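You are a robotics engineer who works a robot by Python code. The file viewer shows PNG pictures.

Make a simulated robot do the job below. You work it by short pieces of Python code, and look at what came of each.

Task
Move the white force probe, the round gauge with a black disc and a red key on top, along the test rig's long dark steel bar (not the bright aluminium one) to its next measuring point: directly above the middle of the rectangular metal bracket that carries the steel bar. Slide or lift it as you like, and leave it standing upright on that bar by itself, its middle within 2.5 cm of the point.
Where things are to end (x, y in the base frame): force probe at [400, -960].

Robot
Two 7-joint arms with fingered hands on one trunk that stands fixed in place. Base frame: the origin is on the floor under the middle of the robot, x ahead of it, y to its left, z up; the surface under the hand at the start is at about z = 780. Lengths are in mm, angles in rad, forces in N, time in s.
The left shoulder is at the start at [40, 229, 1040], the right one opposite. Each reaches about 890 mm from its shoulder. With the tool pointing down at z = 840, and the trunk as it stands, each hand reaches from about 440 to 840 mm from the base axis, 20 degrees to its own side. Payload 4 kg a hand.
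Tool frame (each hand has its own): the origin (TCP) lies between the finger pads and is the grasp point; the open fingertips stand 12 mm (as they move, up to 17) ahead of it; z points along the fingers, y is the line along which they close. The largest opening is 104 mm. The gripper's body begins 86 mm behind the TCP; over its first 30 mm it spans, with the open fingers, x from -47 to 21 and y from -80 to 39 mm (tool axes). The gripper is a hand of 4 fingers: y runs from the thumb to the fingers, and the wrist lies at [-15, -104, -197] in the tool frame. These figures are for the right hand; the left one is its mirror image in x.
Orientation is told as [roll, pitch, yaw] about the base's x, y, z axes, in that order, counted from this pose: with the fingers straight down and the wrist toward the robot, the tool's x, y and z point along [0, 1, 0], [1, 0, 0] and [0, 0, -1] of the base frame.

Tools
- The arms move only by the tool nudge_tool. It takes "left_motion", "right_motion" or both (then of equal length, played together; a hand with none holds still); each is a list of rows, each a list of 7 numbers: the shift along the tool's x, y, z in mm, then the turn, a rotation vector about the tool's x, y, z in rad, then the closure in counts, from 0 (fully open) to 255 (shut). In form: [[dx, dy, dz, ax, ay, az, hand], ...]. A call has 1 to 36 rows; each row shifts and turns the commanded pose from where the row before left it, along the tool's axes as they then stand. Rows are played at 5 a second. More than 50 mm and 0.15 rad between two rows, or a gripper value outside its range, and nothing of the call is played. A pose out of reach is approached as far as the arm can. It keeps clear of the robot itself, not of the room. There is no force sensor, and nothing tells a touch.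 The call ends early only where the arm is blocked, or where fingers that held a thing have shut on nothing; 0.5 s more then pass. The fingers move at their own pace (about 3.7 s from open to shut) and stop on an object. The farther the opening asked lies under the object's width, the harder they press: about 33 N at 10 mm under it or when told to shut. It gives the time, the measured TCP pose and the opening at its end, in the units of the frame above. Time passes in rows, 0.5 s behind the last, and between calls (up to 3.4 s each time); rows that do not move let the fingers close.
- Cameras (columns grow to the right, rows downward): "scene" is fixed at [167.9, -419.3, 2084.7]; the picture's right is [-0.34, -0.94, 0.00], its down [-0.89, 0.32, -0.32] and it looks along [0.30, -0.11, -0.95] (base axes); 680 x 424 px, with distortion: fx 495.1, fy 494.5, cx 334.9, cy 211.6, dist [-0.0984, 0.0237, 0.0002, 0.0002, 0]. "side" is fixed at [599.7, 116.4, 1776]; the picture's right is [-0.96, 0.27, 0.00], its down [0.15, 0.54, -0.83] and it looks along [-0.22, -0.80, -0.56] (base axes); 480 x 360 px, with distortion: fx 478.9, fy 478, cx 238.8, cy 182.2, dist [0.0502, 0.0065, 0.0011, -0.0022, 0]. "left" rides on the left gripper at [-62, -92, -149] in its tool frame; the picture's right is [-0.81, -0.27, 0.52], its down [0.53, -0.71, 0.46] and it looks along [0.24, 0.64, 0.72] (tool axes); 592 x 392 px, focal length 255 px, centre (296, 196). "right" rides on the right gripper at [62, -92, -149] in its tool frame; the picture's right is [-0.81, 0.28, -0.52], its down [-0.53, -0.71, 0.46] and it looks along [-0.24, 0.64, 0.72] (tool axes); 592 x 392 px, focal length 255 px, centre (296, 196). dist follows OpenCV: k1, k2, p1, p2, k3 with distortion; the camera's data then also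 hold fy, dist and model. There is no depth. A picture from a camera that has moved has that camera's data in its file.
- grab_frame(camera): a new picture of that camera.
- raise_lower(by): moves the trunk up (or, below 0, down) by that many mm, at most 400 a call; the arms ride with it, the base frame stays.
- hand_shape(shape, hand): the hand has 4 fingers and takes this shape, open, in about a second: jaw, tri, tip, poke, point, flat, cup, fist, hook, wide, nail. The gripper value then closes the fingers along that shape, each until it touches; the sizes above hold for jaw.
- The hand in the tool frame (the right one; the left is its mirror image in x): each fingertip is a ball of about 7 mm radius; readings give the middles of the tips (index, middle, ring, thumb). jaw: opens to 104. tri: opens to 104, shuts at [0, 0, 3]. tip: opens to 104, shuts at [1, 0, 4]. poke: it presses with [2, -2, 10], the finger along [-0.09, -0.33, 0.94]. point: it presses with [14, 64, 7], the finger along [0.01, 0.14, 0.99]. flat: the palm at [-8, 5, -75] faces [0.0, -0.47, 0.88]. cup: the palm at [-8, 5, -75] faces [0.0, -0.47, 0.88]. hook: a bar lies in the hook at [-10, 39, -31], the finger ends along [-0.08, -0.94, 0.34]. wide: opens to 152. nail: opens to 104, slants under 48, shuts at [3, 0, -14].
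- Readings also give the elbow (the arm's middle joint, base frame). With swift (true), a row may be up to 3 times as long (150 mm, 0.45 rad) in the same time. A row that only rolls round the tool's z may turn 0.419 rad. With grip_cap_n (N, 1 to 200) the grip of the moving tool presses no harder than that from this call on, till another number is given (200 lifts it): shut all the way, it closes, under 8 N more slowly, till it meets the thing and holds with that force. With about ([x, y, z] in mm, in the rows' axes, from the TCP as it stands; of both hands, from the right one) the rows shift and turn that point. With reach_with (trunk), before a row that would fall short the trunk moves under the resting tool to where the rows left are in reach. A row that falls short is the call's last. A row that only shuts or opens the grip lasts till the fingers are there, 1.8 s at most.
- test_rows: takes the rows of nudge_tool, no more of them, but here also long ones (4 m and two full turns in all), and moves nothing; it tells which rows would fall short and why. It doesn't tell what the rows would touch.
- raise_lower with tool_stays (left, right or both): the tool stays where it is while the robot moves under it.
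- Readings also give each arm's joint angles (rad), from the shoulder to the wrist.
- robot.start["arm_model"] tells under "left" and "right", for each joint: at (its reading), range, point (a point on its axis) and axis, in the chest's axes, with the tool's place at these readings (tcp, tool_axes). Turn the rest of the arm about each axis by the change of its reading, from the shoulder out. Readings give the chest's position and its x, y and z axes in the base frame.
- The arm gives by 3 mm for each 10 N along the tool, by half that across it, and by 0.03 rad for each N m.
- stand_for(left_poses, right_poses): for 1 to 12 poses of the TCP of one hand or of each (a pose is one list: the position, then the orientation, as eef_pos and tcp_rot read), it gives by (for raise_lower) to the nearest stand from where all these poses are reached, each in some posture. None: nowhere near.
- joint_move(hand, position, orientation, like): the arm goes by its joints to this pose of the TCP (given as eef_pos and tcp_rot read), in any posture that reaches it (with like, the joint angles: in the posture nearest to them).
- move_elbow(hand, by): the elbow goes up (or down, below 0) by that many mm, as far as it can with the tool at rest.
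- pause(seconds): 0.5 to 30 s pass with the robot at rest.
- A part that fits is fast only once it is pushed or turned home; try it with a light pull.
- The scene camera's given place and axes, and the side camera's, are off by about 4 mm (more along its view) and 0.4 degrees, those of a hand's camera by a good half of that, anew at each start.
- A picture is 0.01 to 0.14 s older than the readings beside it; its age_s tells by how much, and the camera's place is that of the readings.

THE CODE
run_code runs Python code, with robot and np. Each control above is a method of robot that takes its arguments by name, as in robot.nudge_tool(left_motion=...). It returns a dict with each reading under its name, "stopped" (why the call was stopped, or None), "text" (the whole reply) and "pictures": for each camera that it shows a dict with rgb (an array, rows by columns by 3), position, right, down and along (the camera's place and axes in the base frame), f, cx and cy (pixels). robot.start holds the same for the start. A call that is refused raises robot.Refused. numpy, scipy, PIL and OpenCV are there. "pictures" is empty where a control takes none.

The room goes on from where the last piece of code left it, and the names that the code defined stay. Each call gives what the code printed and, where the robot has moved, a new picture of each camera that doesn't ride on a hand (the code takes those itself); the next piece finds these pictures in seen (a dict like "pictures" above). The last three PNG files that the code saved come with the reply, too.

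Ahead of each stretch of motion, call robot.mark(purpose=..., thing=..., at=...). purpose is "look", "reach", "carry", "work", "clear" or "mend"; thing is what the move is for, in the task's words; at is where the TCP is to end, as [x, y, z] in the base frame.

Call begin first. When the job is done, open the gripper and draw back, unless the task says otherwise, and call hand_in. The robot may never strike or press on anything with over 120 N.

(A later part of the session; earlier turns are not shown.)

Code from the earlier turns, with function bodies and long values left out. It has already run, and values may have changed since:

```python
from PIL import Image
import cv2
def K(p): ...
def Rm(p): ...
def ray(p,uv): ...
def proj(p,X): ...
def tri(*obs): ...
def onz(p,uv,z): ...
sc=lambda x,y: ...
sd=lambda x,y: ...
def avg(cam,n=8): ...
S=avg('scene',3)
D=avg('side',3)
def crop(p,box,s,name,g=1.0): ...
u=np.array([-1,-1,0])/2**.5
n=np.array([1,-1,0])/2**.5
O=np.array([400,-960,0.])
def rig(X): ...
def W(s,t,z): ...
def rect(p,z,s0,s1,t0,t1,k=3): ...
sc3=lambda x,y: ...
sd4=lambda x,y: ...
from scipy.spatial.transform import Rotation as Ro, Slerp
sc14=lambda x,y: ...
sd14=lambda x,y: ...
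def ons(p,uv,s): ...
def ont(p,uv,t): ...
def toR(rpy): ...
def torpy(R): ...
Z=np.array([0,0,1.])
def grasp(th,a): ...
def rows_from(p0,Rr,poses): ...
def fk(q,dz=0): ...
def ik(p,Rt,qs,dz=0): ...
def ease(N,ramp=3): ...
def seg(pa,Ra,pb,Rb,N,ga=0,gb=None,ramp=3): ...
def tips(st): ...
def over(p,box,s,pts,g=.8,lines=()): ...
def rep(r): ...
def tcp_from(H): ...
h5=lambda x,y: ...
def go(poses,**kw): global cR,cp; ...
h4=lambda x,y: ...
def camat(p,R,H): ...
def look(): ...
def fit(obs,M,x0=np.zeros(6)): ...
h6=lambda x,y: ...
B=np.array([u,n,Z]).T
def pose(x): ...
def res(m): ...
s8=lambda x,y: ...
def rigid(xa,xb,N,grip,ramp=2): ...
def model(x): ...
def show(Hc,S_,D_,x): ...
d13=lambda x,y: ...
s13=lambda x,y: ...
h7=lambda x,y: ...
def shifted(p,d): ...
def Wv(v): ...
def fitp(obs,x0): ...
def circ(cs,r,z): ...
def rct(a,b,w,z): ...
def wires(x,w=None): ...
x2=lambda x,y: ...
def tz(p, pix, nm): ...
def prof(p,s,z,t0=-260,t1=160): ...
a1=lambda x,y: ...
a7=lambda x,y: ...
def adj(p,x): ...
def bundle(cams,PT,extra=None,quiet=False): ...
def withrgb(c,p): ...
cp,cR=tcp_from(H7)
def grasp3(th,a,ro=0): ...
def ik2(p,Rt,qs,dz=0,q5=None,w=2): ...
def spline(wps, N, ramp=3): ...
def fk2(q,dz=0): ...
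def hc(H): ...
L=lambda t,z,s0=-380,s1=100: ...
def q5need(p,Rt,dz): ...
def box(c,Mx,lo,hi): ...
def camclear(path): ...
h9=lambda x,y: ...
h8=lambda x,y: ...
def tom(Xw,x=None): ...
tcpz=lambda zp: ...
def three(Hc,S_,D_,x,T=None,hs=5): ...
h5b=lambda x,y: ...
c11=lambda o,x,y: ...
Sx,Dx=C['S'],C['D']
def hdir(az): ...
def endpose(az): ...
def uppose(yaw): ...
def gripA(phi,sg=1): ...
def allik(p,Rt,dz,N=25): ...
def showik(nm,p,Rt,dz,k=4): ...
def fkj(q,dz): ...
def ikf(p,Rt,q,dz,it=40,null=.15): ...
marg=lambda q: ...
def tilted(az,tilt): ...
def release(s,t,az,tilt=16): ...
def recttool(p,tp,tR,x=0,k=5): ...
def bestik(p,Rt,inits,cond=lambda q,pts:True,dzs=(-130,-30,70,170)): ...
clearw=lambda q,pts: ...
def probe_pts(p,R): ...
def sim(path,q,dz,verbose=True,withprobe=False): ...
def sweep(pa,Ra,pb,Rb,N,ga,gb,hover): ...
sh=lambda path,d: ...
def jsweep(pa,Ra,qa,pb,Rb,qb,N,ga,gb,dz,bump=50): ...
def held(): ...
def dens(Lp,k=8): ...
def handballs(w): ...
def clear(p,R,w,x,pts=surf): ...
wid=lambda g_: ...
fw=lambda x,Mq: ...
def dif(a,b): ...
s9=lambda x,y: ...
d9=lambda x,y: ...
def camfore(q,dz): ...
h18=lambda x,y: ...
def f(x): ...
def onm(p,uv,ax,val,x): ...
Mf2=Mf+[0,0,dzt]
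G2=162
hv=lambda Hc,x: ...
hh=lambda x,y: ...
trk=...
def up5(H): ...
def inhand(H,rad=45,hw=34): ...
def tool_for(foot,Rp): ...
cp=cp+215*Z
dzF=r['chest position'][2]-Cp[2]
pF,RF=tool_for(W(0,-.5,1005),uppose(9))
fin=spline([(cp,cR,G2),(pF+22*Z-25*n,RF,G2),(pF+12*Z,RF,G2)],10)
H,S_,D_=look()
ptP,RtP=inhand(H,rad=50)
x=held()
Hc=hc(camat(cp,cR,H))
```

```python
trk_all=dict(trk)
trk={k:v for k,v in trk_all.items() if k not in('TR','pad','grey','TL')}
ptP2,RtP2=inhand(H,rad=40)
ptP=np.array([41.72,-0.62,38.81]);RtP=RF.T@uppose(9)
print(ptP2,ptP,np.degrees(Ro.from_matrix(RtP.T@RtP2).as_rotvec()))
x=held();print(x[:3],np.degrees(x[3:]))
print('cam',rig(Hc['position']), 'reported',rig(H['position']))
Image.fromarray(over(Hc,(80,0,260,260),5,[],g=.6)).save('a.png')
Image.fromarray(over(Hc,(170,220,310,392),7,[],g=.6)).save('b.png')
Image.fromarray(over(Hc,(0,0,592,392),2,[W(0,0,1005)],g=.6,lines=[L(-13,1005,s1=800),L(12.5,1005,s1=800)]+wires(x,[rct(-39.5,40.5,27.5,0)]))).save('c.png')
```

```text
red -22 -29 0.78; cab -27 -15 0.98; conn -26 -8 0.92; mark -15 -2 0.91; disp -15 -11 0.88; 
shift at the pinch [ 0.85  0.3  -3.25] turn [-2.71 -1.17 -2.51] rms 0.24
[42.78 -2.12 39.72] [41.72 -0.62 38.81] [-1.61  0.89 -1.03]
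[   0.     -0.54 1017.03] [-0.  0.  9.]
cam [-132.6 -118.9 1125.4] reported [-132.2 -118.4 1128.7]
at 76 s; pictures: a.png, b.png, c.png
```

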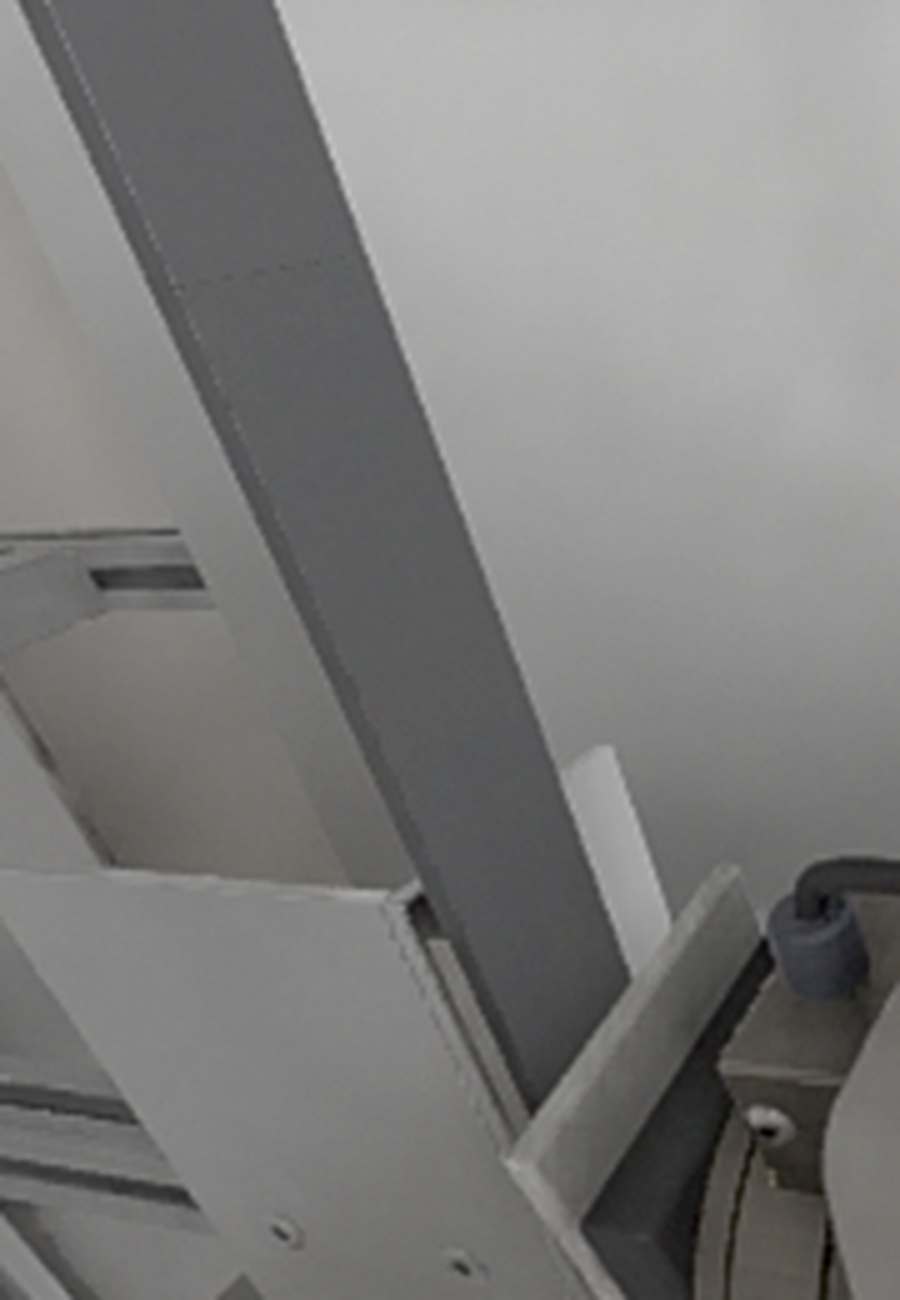

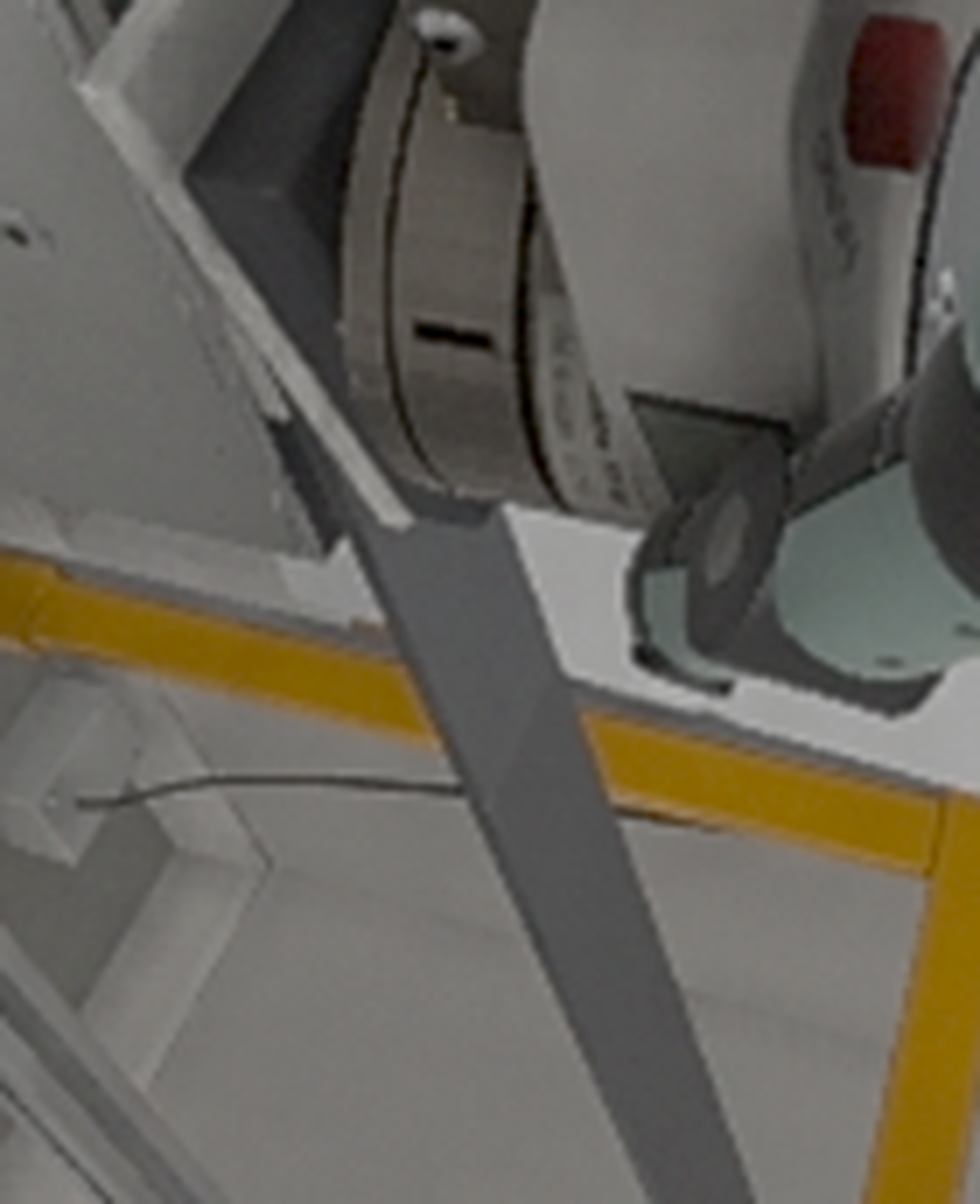

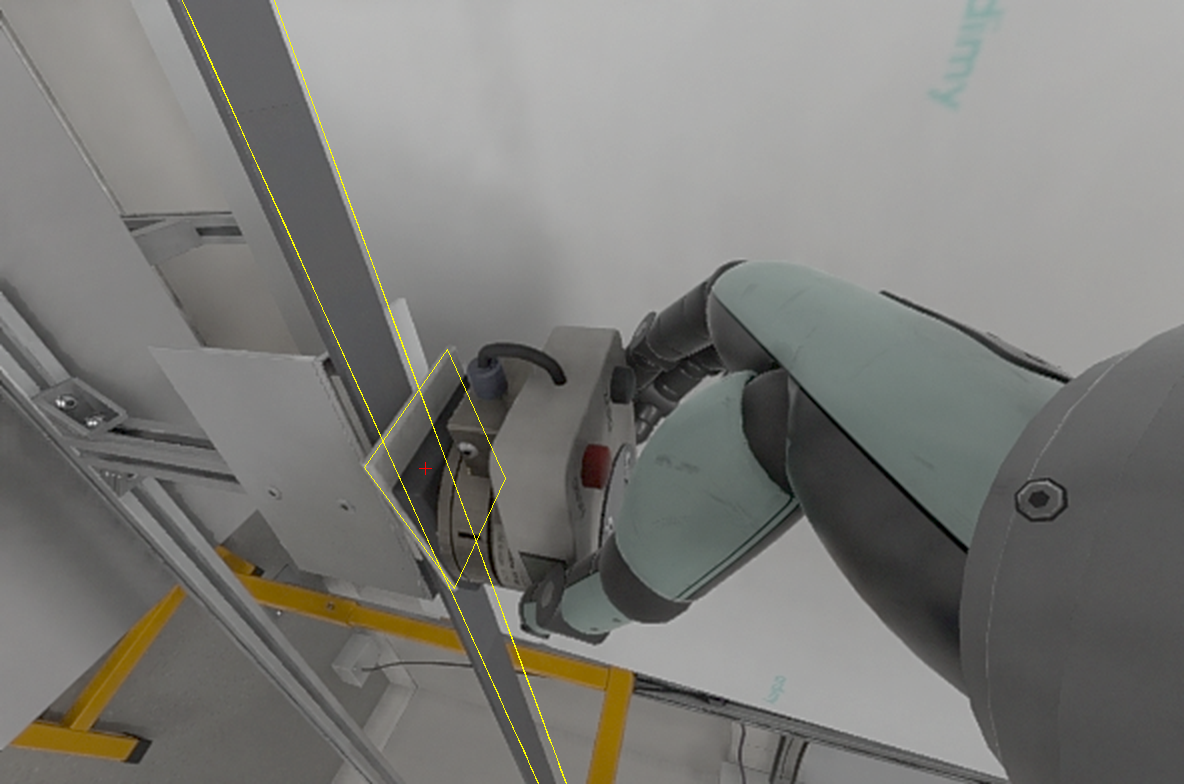

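```python
pa=lambda x,y:(80+(x+.5)/5-.5,(y+.5)/5-.5)
pb=lambda x,y:(170+(x+.5)/7-.5,220+(y+.5)/7-.5)
for nm,cam in [('cmd',Hc),('reported',hc(H))]:
    print(nm)
    for lab,q_ in [('near',pa(48,0)),('near',pa(170,270)),('near',pa(275,520)),('far',pa(275,0)),('far',pa(560,770)),('far',pa(632,975)),('far',pb(505,510)),('far',pb(750,1200))]:
        print(lab,rig(onz(cam,q_,1005)))
print(Mf2)
```

```text
cmd
near [-148.1  -13.9 1005. ]
near [-128.1  -14.  1005. ]
near [-105.7  -15.1 1005. ]
far [-148.4   11.1 1005. ]
far [ -65.1   10.3 1005. ]
far [ -31.8    9.2 1005. ]
far [  87.8    7.1 1005. ]
far [ 332.3    0.9 1005. ]
reported
near [-147.4  -10.5 1005. ]
near [-127.   -10.6 1005. ]
near [-104.1  -11.6 1005. ]
far [-147.7   14.9 1005. ]
far [ -62.8   14.3 1005. ]
far [ -28.9   13.2 1005. ]
far [  92.7   11.4 1005. ]
far [ 341.2    5.7 1005. ]
[[-38.9  -15.85  71.97]
 [-38.9   15.85  71.97]
 [ -4.    13.6   68.07]
 [ 23.    13.6   67.67]
 [ 23.   -13.6   67.67]
 [ -4.   -13.6   68.07]]
at 76 s; pictures: none, as the robot has not moved
```

```python
from scipy.ndimage import map_coordinates
def prof(cam,s0,s1,z=1005,ts=np.arange(-40,40.1,.5)):
    g=cam['rgb'].astype(float).mean(2);out=[]
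    for t in ts:
        uv=proj(cam,np.array([W(s,t,z) for s in np.linspace(s0,s1,30)]))
        out.append(map_coordinates(g,[uv[:,1],uv[:,0]],order=1).mean())
    return ts,np.array(out)
def rect(cam,s0=-400,s1=450,z=1005,t0=-70,t1=70,k=1.5,kt=2):
    ss=np.arange(s0,s1,1/k);tt=np.arange(t1,t0,-1/kt)
    P=O+ss[None,:,None]*u+tt[:,None,None]*n;P[...,2]=z
    uv=proj(cam,P.reshape(-1,3)).reshape(len(tt),len(ss),2).astype(np.float32)
    im=cv2.remap((255*(cam['rgb']/255.)**.6).astype(np.uint8),uv[...,0],uv[...,1],cv2.INTER_CUBIC)
    for t in(-13,12.5): im[int((t1-t)*kt),::6]=(255,255,0)
    for s in range(-300,450,100): im[::6,int((s-s0)*k)]=(255,0,0)
    return im
Image.fromarray(np.vstack([rect(withrgb(Sx,S)),rect(withrgb(Dx,D)),rect(hc(H)),rect(withrgb(Sx,S_))])).save('a.png')
for nm,cam in [('S',withrgb(Sx,S)),('D',withrgb(Dx,D)),('H',hc(H))]:
    for s0,s1 in [(-140,-100),(-45,-35),(-20,20),(90,120),(200,240),(300,340)]:
        ts,pv=prof(cam,s0,s1);d=np.gradient(pv);m=(ts>0)&(ts<22);m2=(ts<-5)&(ts>-28)
        print(nm,s0,s1,'far',ts[m][d[m].argmax()],'near',ts[m2][d[m2].argmin()])
```

```text
S -140 -100 far 11.0 near -25.5
S -45 -35 far 11.5 near -15.0
S -20 20 far 11.0 near -15.0
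S 90 120 far 10.5 near -17.5
S 200 240 far 11.0 near -16.5
S 300 340 far 10.0 near -17.5
D -140 -100 far 17.0 near -16.0
D -45 -35 far 11.0 near -15.5
D -20 20 far 10.5 near -15.5
D 90 120 far 9.5 near -16.5
D 200 240 far 21.5 near -18.0
D 300 340 far 7.0 near -19.0
H -140 -100 far 14.5 near -13.5
H -45 -35 far 13.0 near -14.5
H -20 20 far 7.0 near -14.5
H 90 120 far 11.0 near -16.0
H 200 240 far 9.5 near -17.5
H 300 340 far 7.5 near -27.5
at 76 s; pictures: a.png
```

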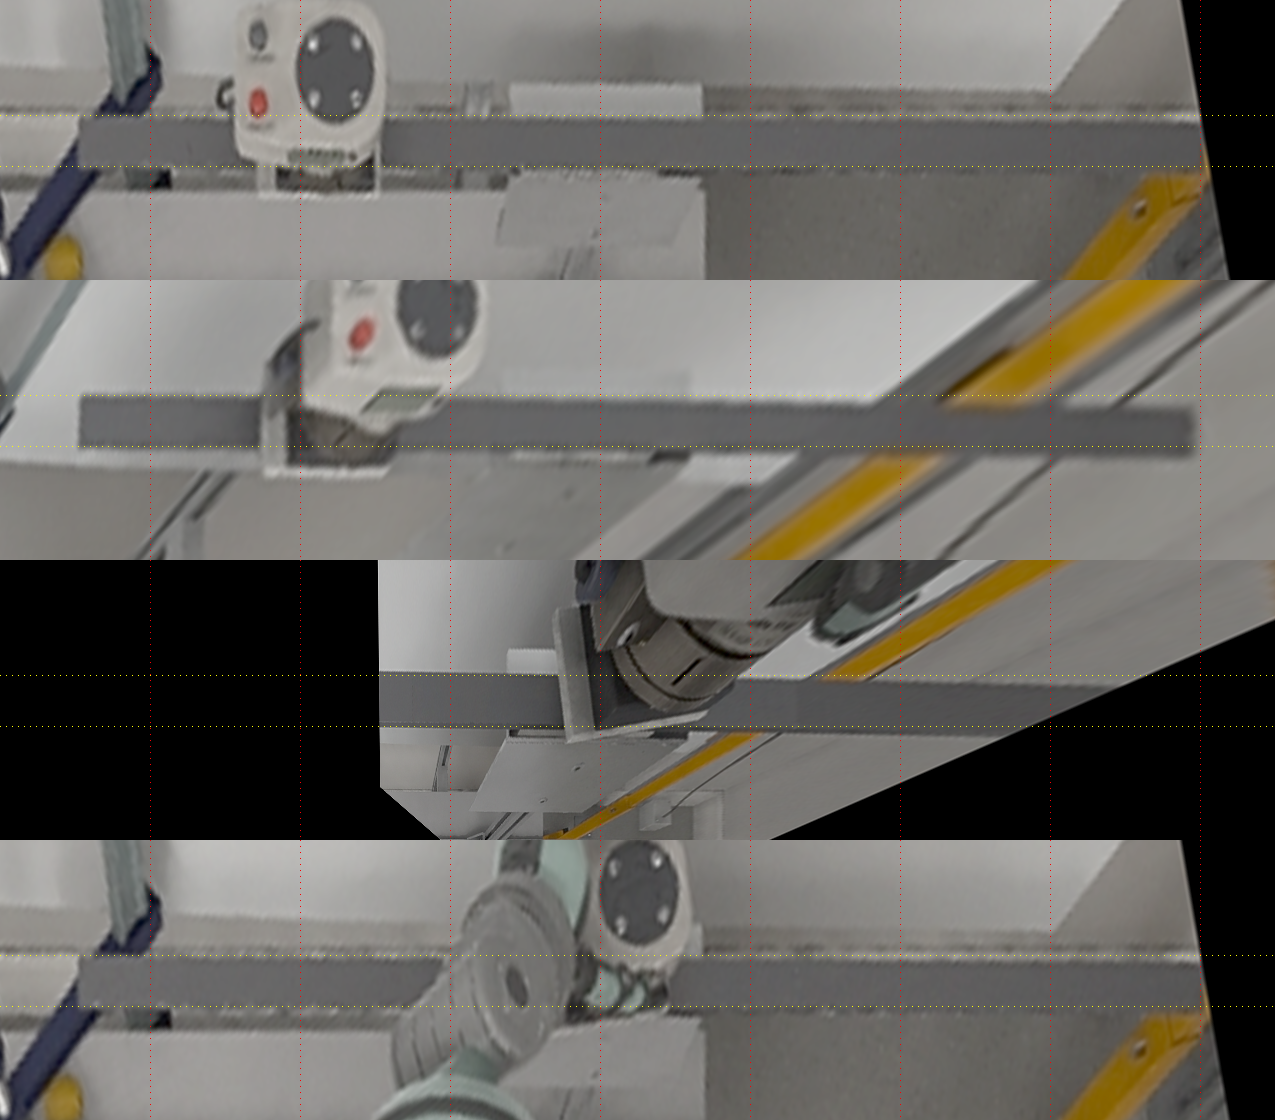

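```python
Hup,Sup,Dup=H,S_,D_
pD=cp-14.5*Z-1.0*n
r=go(seg(cp,cR,pD,cR,8,G2))
H,S_,D_=look()
ptP3,RtP3=inhand(H,rad=40)
Hc=hc(H)
Image.fromarray(np.vstack([rect(c,s0=-260,s1=120,k=3,kt=3,t0=-50,t1=70) for c in[withrgb(Sx,S),withrgb(Sx,S_),Hc]])).save('a.png')
Image.fromarray(np.vstack([rect(c,s0=-260,s1=120,k=3,kt=3,t0=-50,t1=70) for c in[withrgb(Dx,D),withrgb(Dx,D_)]])).save('b.png')
Image.fromarray(over(Hc,(140,100,400,350),4,[],g=.6)).save('c.png')
```

```text
tcp [  -1.3   -2.3 1060. ] cmd [  -0.8   -2.2 1059.5] roterr [0.13 0.2  0.2 ] w 70.9 None
[array([  -9.8,   35. , 1053.5]), array([   2.1,   36.7, 1065.5]), array([  10.1,   34.6, 1081.1]), array([   9.4,  -42.4, 1056.4])]
[-1.045, 2.07, -0.119, 0.597, 1.82, -0.457, 0.103] [[6.3, 38.1, 3.6], [-10.7, 37.8, 4.5], [-27.3, 34.5, -0.4], [0.1, -41.5, 4.2]] [16.9, 0.2, 1224.2] 77.9
tcp by cam [   2.2   -0.3 1061.6]
red -28 -27 0.75; cab -33 -15 0.98; conn -32 -6 0.93; mark -14 0 0.92; disp -15 -10 0.86; 
shift at the pinch [ 0.46  0.24 -2.67] turn [-2.2  -2.29 -1.97] rms 0.16
Traceback (most recent call last):
  File "code72", line 7, in <module>
    Image.fromarray(np.vstack([rect(c,s0=-260,s1=120,k=3,kt=3,t0=-50,t1=70) for c in[withrgb(Sx,S),withrgb(Sx,S_),Hc]])).save('a.png')
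                               ~~~~^^^^^^^^^^^^^^^^^^^^^^^^^^^^^^^^^^^^^^^^
  File "code71", line 14, in rect
    for s in range(-300,450,100): im[::6,int((s-s0)*k)]=(255,0,0)
                                  ~~^^^^^^^^^^^^^^^^^^^
IndexError: index 1380 is out of bounds for axis 1 with size 1140
at 78 s; pictures: scene, side
```

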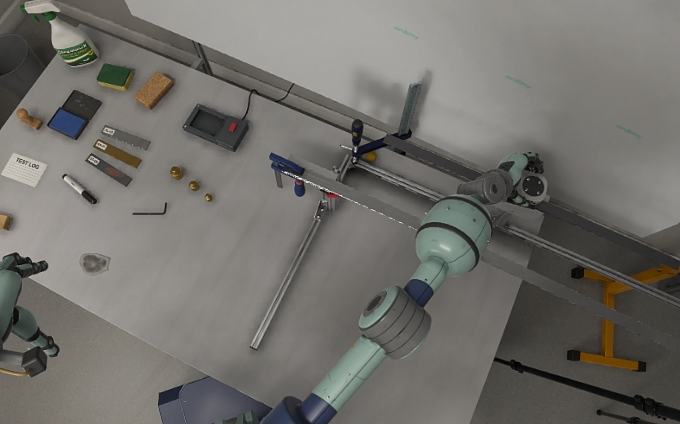

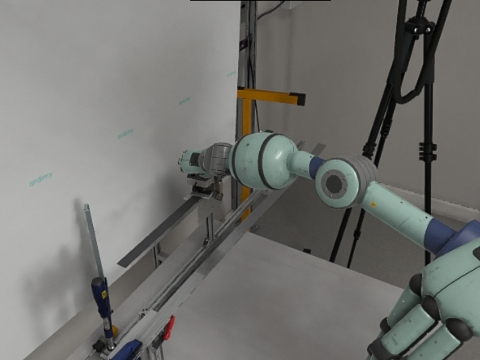

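```python
def rect(cam,s0=-400,s1=450,z=1005,t0=-70,t1=70,k=1.5,kt=2):
    ss=np.arange(s0,s1,1/k);tt=np.arange(t1,t0,-1/kt)
    P=O+ss[None,:,None]*u+tt[:,None,None]*n;P[...,2]=z
    uv=proj(cam,P.reshape(-1,3)).reshape(len(tt),len(ss),2).astype(np.float32)
    im=cv2.remap((255*(cam['rgb']/255.)**.6).astype(np.uint8),uv[...,0],uv[...,1],cv2.INTER_CUBIC)
    for t in(-13,12.5): im[int((t1-t)*kt),::6]=(255,255,0)
    for s in range(-300,450,100):
        if s0<s<s1: im[::6,int((s-s0)*k)]=(255,0,0)
    return im
Image.fromarray(np.vstack([rect(c,s0=-260,s1=120,k=3,kt=3,t0=-50,t1=70) for c in[withrgb(Sx,S),withrgb(Sx,S_),Hc]])).save('a.png')
Image.fromarray(np.vstack([rect(c,s0=-260,s1=120,k=3,kt=3,t0=-50,t1=70) for c in[withrgb(Dx,D),withrgb(Dx,D_)]])).save('b.png')
Image.fromarray(over(Hc,(140,100,400,350),4,[],g=.6)).save('c.png')
print(np.degrees(Ro.from_matrix(RtP2.T@RtP3).as_rotvec()),B.T@cR@(ptP3-ptP2))
```

```text
[ 0.54 -1.13  0.51] [0.61 0.49 0.54]
at 78 s; pictures: a.png, b.png, c.png
```

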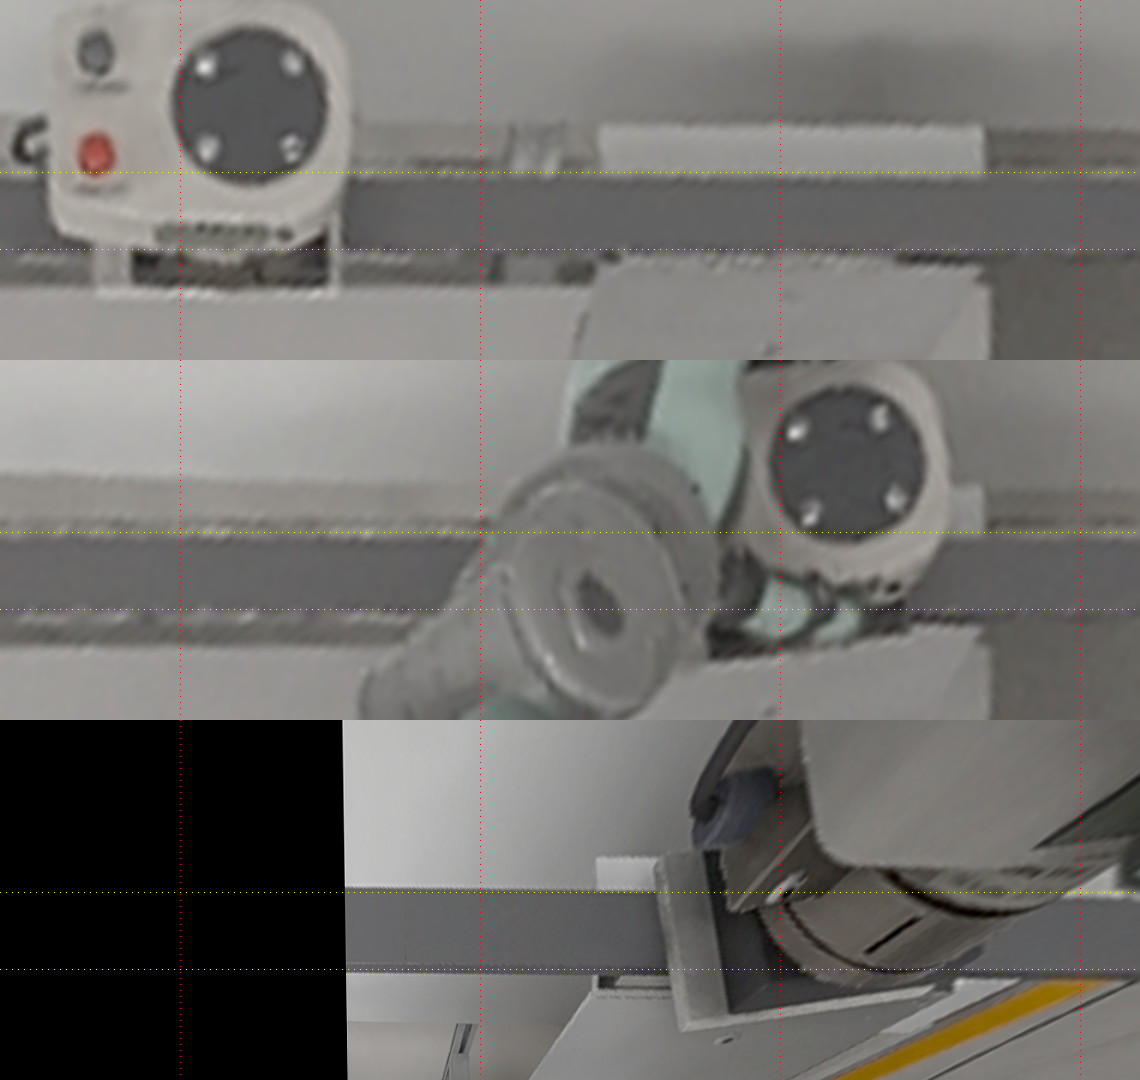

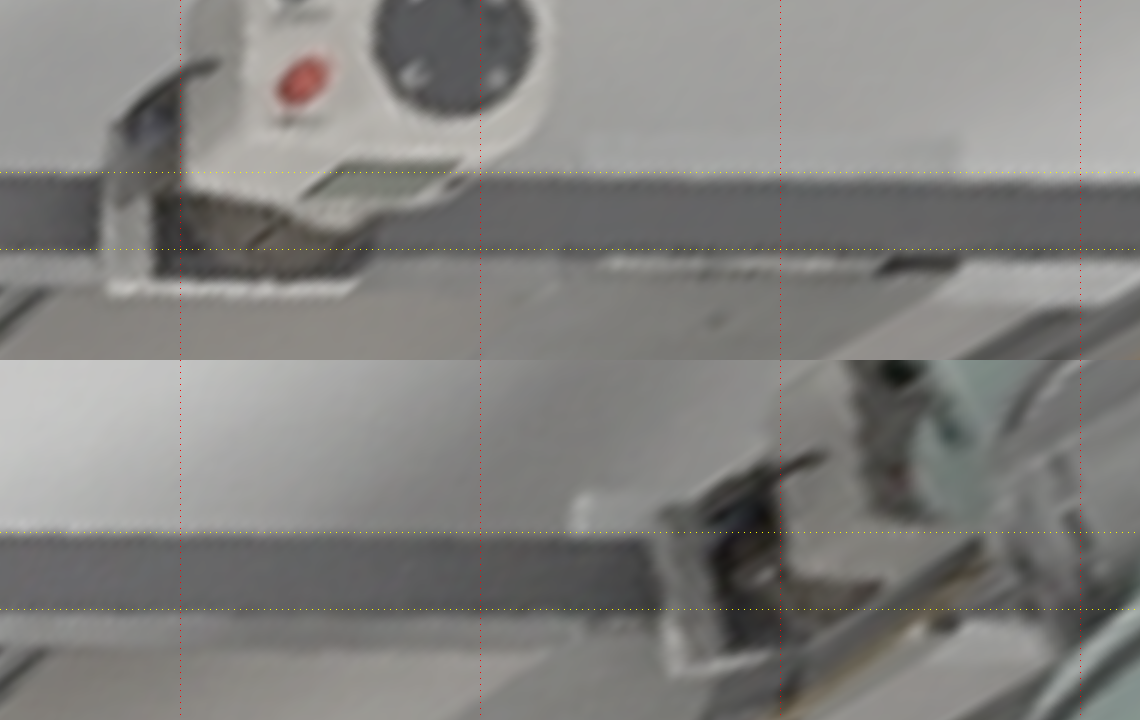

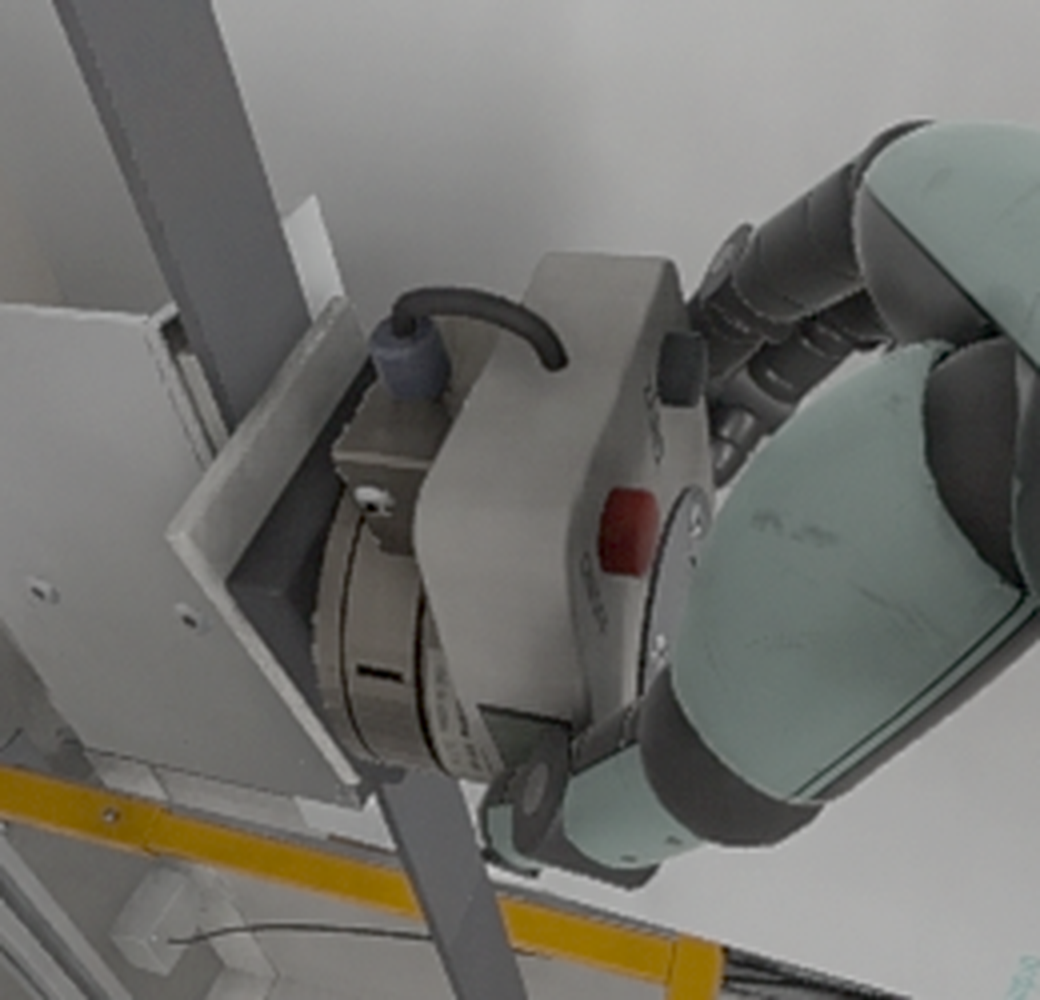

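```python
Hdn,Sdn,Ddn=H,S_,D_
print('tool axes in rig',B.T@cR)
pOut=cp-90*cR[:,2]
robot.mark(purpose='clear',thing='force probe',at=[float(v) for v in cp])
r=go([(cp.copy(),cR.copy(),g) for g in (152,144,138,132,125,116,105)])
H,S_,D_=look()
ptP4,RtP4=inhand(H,rad=45)
Hc=hc(H)
print(np.degrees(Ro.from_matrix(RtP3.T@RtP4).as_rotvec()),B.T@cR@(ptP4-ptP3))
Image.fromarray(np.vstack([rect(c,s0=-260,s1=120,k=3,kt=3,t0=-50,t1=110) for c in[withrgb(Sx,S_),Hc]])).save('a.png')
Image.fromarray(over(withrgb(Dx,D_),(159,135,249,225),11,tips(r),g=.6)).save('b.png')
Image.fromarray(over(Hc,(140,100,400,350),4,tips(r),g=.6)).save('c.png')
```

```text
tool axes in rig [[-0.66 -0.18  0.73]
 [-0.11  0.98  0.15]
 [-0.74  0.02 -0.67]]
tcp [  -1.1   -2.3 1059.5] cmd [  -0.8   -2.2 1059.5] roterr [0.27 0.1  0.15] w 91.3 None
[array([ -11.7,   48.7, 1053.3]), array([   0.3,   50.6, 1065.2]), array([   7.8,   51.8, 1079.4]), array([  11.4,  -54.2, 1056.8])]
[-1.035, 2.07, -0.127, 0.607, 1.815, -0.456, 0.112] [[5.9, 52.0, 3.9], [-11.0, 51.9, 4.9], [-26.6, 51.9, 1.0], [-0.5, -53.3, 3.3]] [15.7, -0.5, 1224.6] 80.6
tcp by cam [   1.7   -1.7 1060.2]
red -26 -24 0.77; cab -31 -9 0.98; conn -30 1 0.93; mark -12 5 0.91; disp -13 -4 0.86; 
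shift at the pinch [ 1.56 -0.02 -2.73] turn [-2.58 -2.28 -2.38] rms 0.27
[-0.38  0.01 -0.4 ] [ 1.16 -0.39 -0.09]
at 81 s; pictures: scene, side, a.png, b.png, c.png
```

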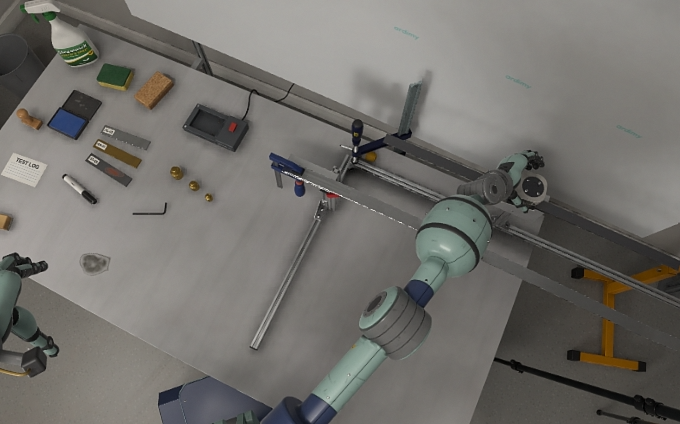

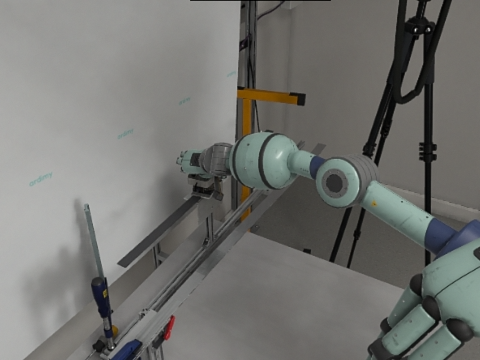

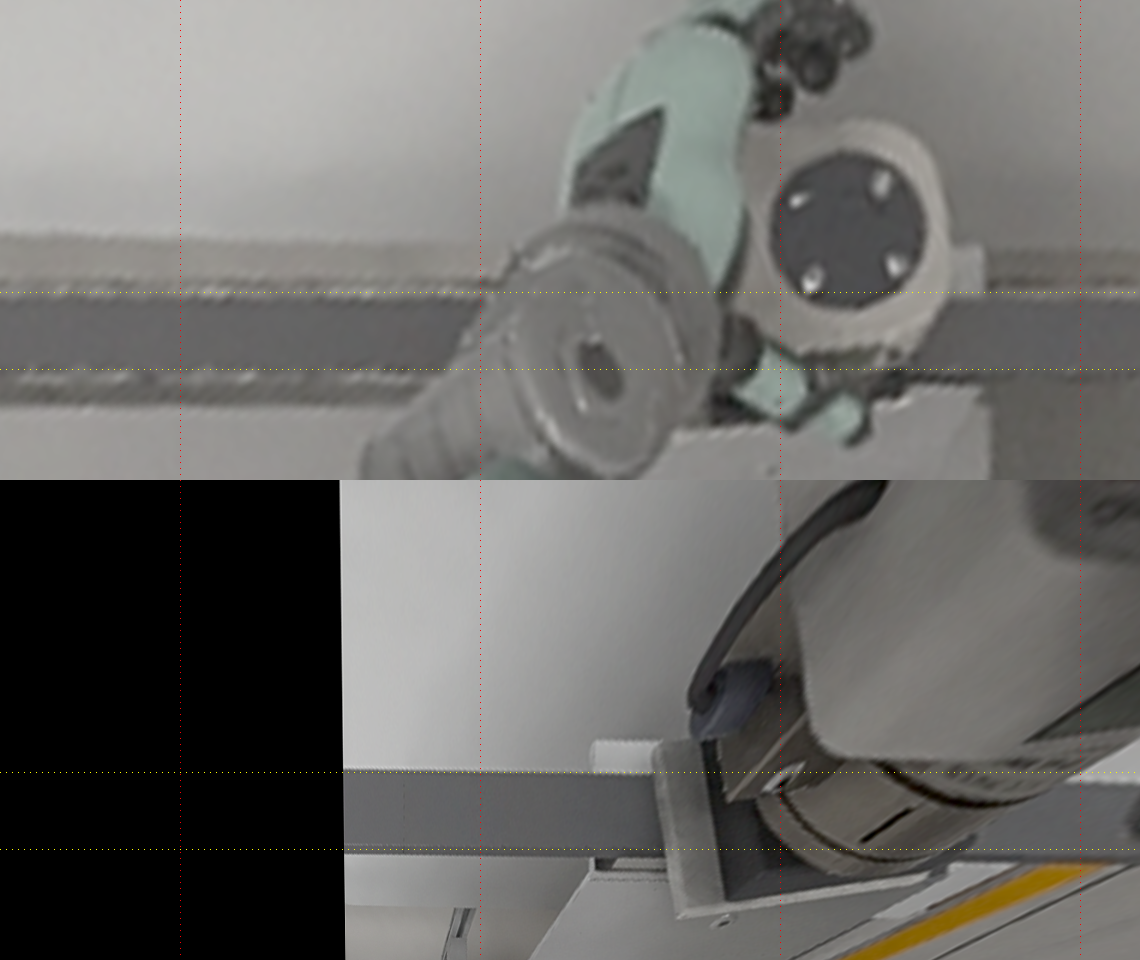

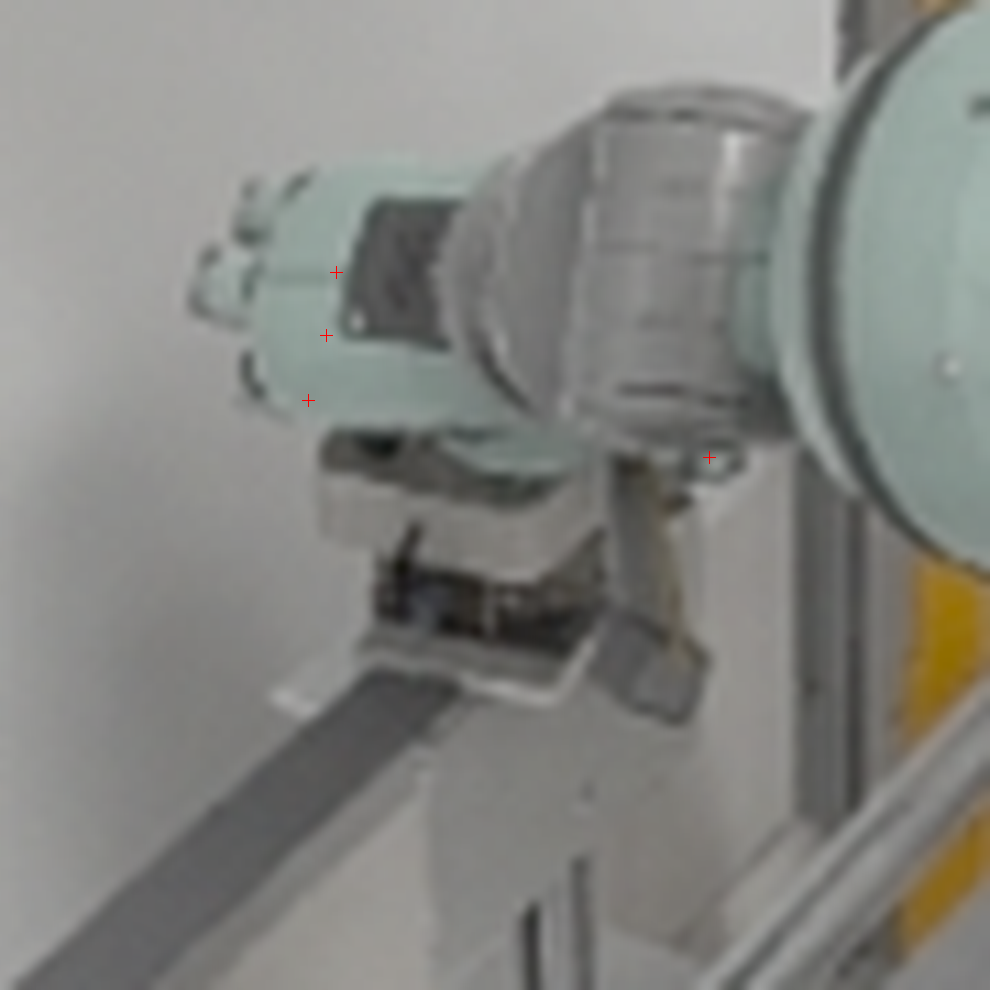

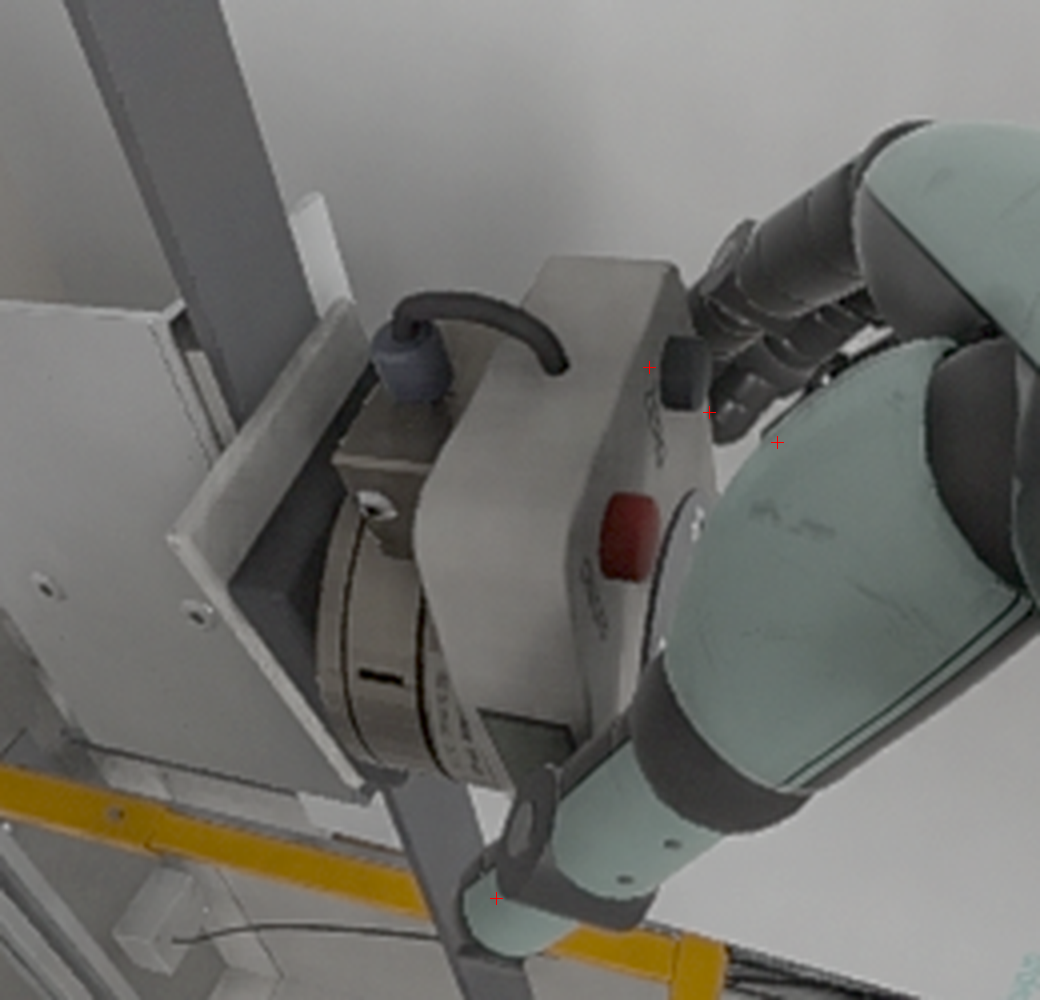

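```python
p1=cp-60*cR[:,2]+8*Z
p2=cp-95*cR[:,2]+18*Z-15*n
p3=W(-85,-150,1155)
out=spline([(cp,cR,105),(p1,cR,95),(p2,cR,70),(p3,cR,0)],14)
for p,_,g in out: print(rig(p),np.round(cR.T@(p-cp),1),round(g))
print(robot.test_rows(right_motion=rows_from(cp,cR,out))['text'])
sim(out,np.array(r['right_joint angles']),dzF,True)
```

```text
[  -4.2   -2.3 1063. ] [-0.3  0.6 -4.9] 104
[ -12.5   -2.9 1071.6] [ -1.2   1.7 -16.7] 103
[ -25.    -5.2 1085.1] [ -2.7   2.  -35.2] 100
[ -38.1   -8.9 1100.1] [ -4.7   1.  -55.3] 97
[ -50.7  -13.8 1115.7] [ -7.4  -1.2 -75.7] 90
[ -63.4  -22.4 1132.9] [-10.9  -7.1 -97.7] 79
[ -70.8  -33.7 1142. ] [ -11.6  -16.6 -110.9] 68
[ -75.   -47.4 1146.1] [ -10.3  -29.2 -118.7] 56
[ -78.6  -64.  1149.4] [  -8.7  -44.9 -126. ] 44
[ -81.5  -83.5 1152. ] [  -6.6  -63.5 -132.7] 32
[ -83.6 -105.8 1153.8] [  -4.2  -85.  -138.7] 20
[ -84.7 -128.2 1154.7] [  -1.8 -106.8 -143.4] 9
[ -85.  -143.5 1155. ] [  -0.2 -121.7 -146.1] 3
[ -85. -150. 1155.] [   0.5 -128.2 -147.1] 0
every row is in reach
right fingertips at the last pose, as now bent (base frame): [[397.0, -823.0, 1149.0], [390.0, -832.0, 1162.0], [385.0, -839.0, 1176.0], [309.0, -766.0, 1152.0]]
0 [  -4.   -2. 1063.] [-1.01  2.08 -0.15  0.64  1.78 -0.46  0.15] 0.0 elb [-158. -449. 1287.] wr [-119. -132. 1204.] 1152 1136 
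1 [ -12.   -3. 1072.] [-0.96  2.1  -0.18  0.67  1.75 -0.48  0.18] 0.0 elb [-160. -450. 1297.] wr [-127. -133. 1213.] 1161 1145 
2 [ -25.   -5. 1085.] [-0.89  2.12 -0.22  0.73  1.71 -0.51  0.22] 0.0 elb [-163. -453. 1312.] wr [-140. -135. 1226.] 1174 1158 
3 [ -38.   -9. 1100.] [-0.82  2.15 -0.26  0.79  1.67 -0.53  0.27] 0.0 elb [-165. -458. 1329.] wr [-153. -139. 1241.] 1189 1173 
4 [ -51.  -14. 1116.] [-0.75  2.18 -0.29  0.85  1.64 -0.56  0.3 ] 0.0 elb [-167. -463. 1345.] wr [-165. -144. 1257.] 1205 1189 
5 [ -63.  -22. 1133.] [-0.67  2.22 -0.34  0.94  1.6  -0.59  0.34] 0.0 elb [-168. -471. 1365.] wr [-178. -152. 1274.] 1222 1206 
6 [ -71.  -34. 1142.] [-0.59  2.25 -0.38  1.02  1.55 -0.61  0.41] 0.0 elb [-166. -480. 1382.] wr [-186. -163. 1283.] 1231 1215 
7 [ -75.  -47. 1146.] [-0.52  2.27 -0.44  1.12  1.49 -0.62  0.48] 0.0 elb [-163. -490. 1397.] wr [-190. -177. 1287.] 1235 1219 
8 [ -79.  -64. 1149.] [-0.44  2.3  -0.49  1.22  1.43 -0.63  0.56] 0.0 elb [-159. -501. 1413.] wr [-193. -194. 1290.] 1238 1222 
9 [ -82.  -84. 1152.] [-0.37  2.33 -0.54  1.34  1.36 -0.64  0.65] 0.0 elb [-154. -514. 1428.] wr [-196. -213. 1293.] 1241 1225 
10 [ -84. -106. 1154.] [-0.29  2.36 -0.59  1.45  1.29 -0.66  0.73] 0.0 elb [-147. -530. 1443.] wr [-198. -236. 1295.] 1243 1227 
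11 [ -85. -128. 1155.] [-0.21  2.39 -0.63  1.56  1.22 -0.69  0.79] 0.0 elb [-139. -545. 1454.] wr [-199. -258. 1296.] 1244 1228 
12 [ -85. -144. 1155.] [-0.15  2.4  -0.65  1.63  1.18 -0.72  0.83] 0.0 elb [-131. -555. 1460.] wr [-200. -273. 1296.] 1244 1228 
13 [ -85. -150. 1155.] [-0.12  2.39 -0.65  1.66  1.16 -0.74  0.84] 0.0 elb [-124. -560. 1460.] wr [-200. -280. 1296.] 1244 1228
at 81 s; pictures: scene, side
```

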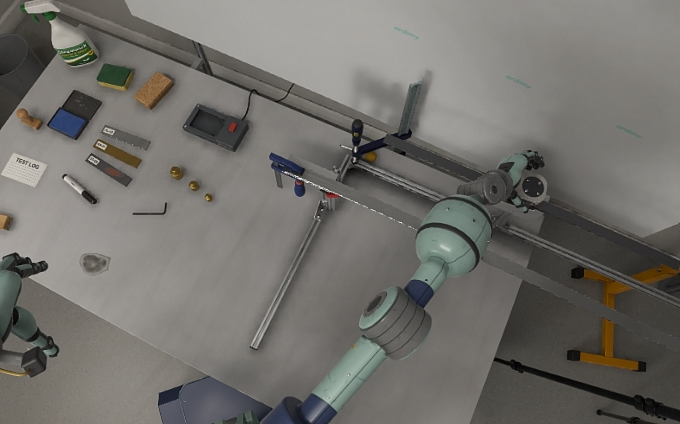

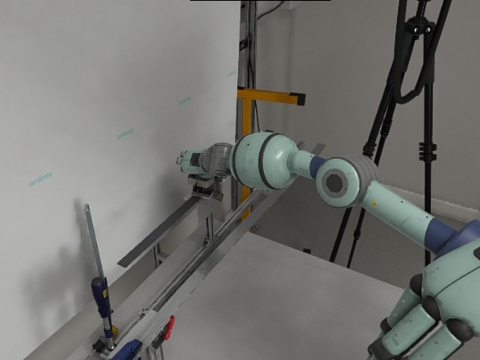

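```python
out=[(p,R,105 if i<3 else g) for i,(p,R,g) in enumerate(out)]
robot.mark(purpose='clear',thing='force probe',at=[float(v) for v in p3])
r=go(out)
H,S_,D_=look();Hc=hc(H)
Image.fromarray(np.vstack([rect(c,s0=-260,s1=120,k=3,kt=3,t0=-50,t1=100) for c in[withrgb(Sx,S),withrgb(Sx,S_)]])).save('a.png')
Image.fromarray(over(withrgb(Dx,D_),(159,135,249,225),11,[],g=.6)).save('b.png')
Image.fromarray(over(Hc,(0,0,592,392),2,[],g=.6)).save('c.png')
```

```text
tcp [ -85.1 -150.4 1153.4] cmd [ -85. -150. 1155.] roterr [0.18 0.17 0.26] w 150.8 None
[array([-113.2,  -73.1, 1159.7]), array([-103. ,  -71. , 1171.6]), array([ -93.1,  -70.3, 1186.5]), array([ -80.2, -234.1, 1161.7])]
[-0.056, 2.339, -0.634, 1.665, 1.121, -0.796, 0.805] [[5.2, 81.3, -13.2], [-10.6, 81.6, -13.5], [-28.3, 80.7, -16.2], [0.0, -83.0, -14.4]] [15.7, -0.5, 1224.1] 83.9
tcp by cam [ -84.7 -150.2 1153.9]
at 84 s; pictures: scene, side, a.png, b.png, c.png
```

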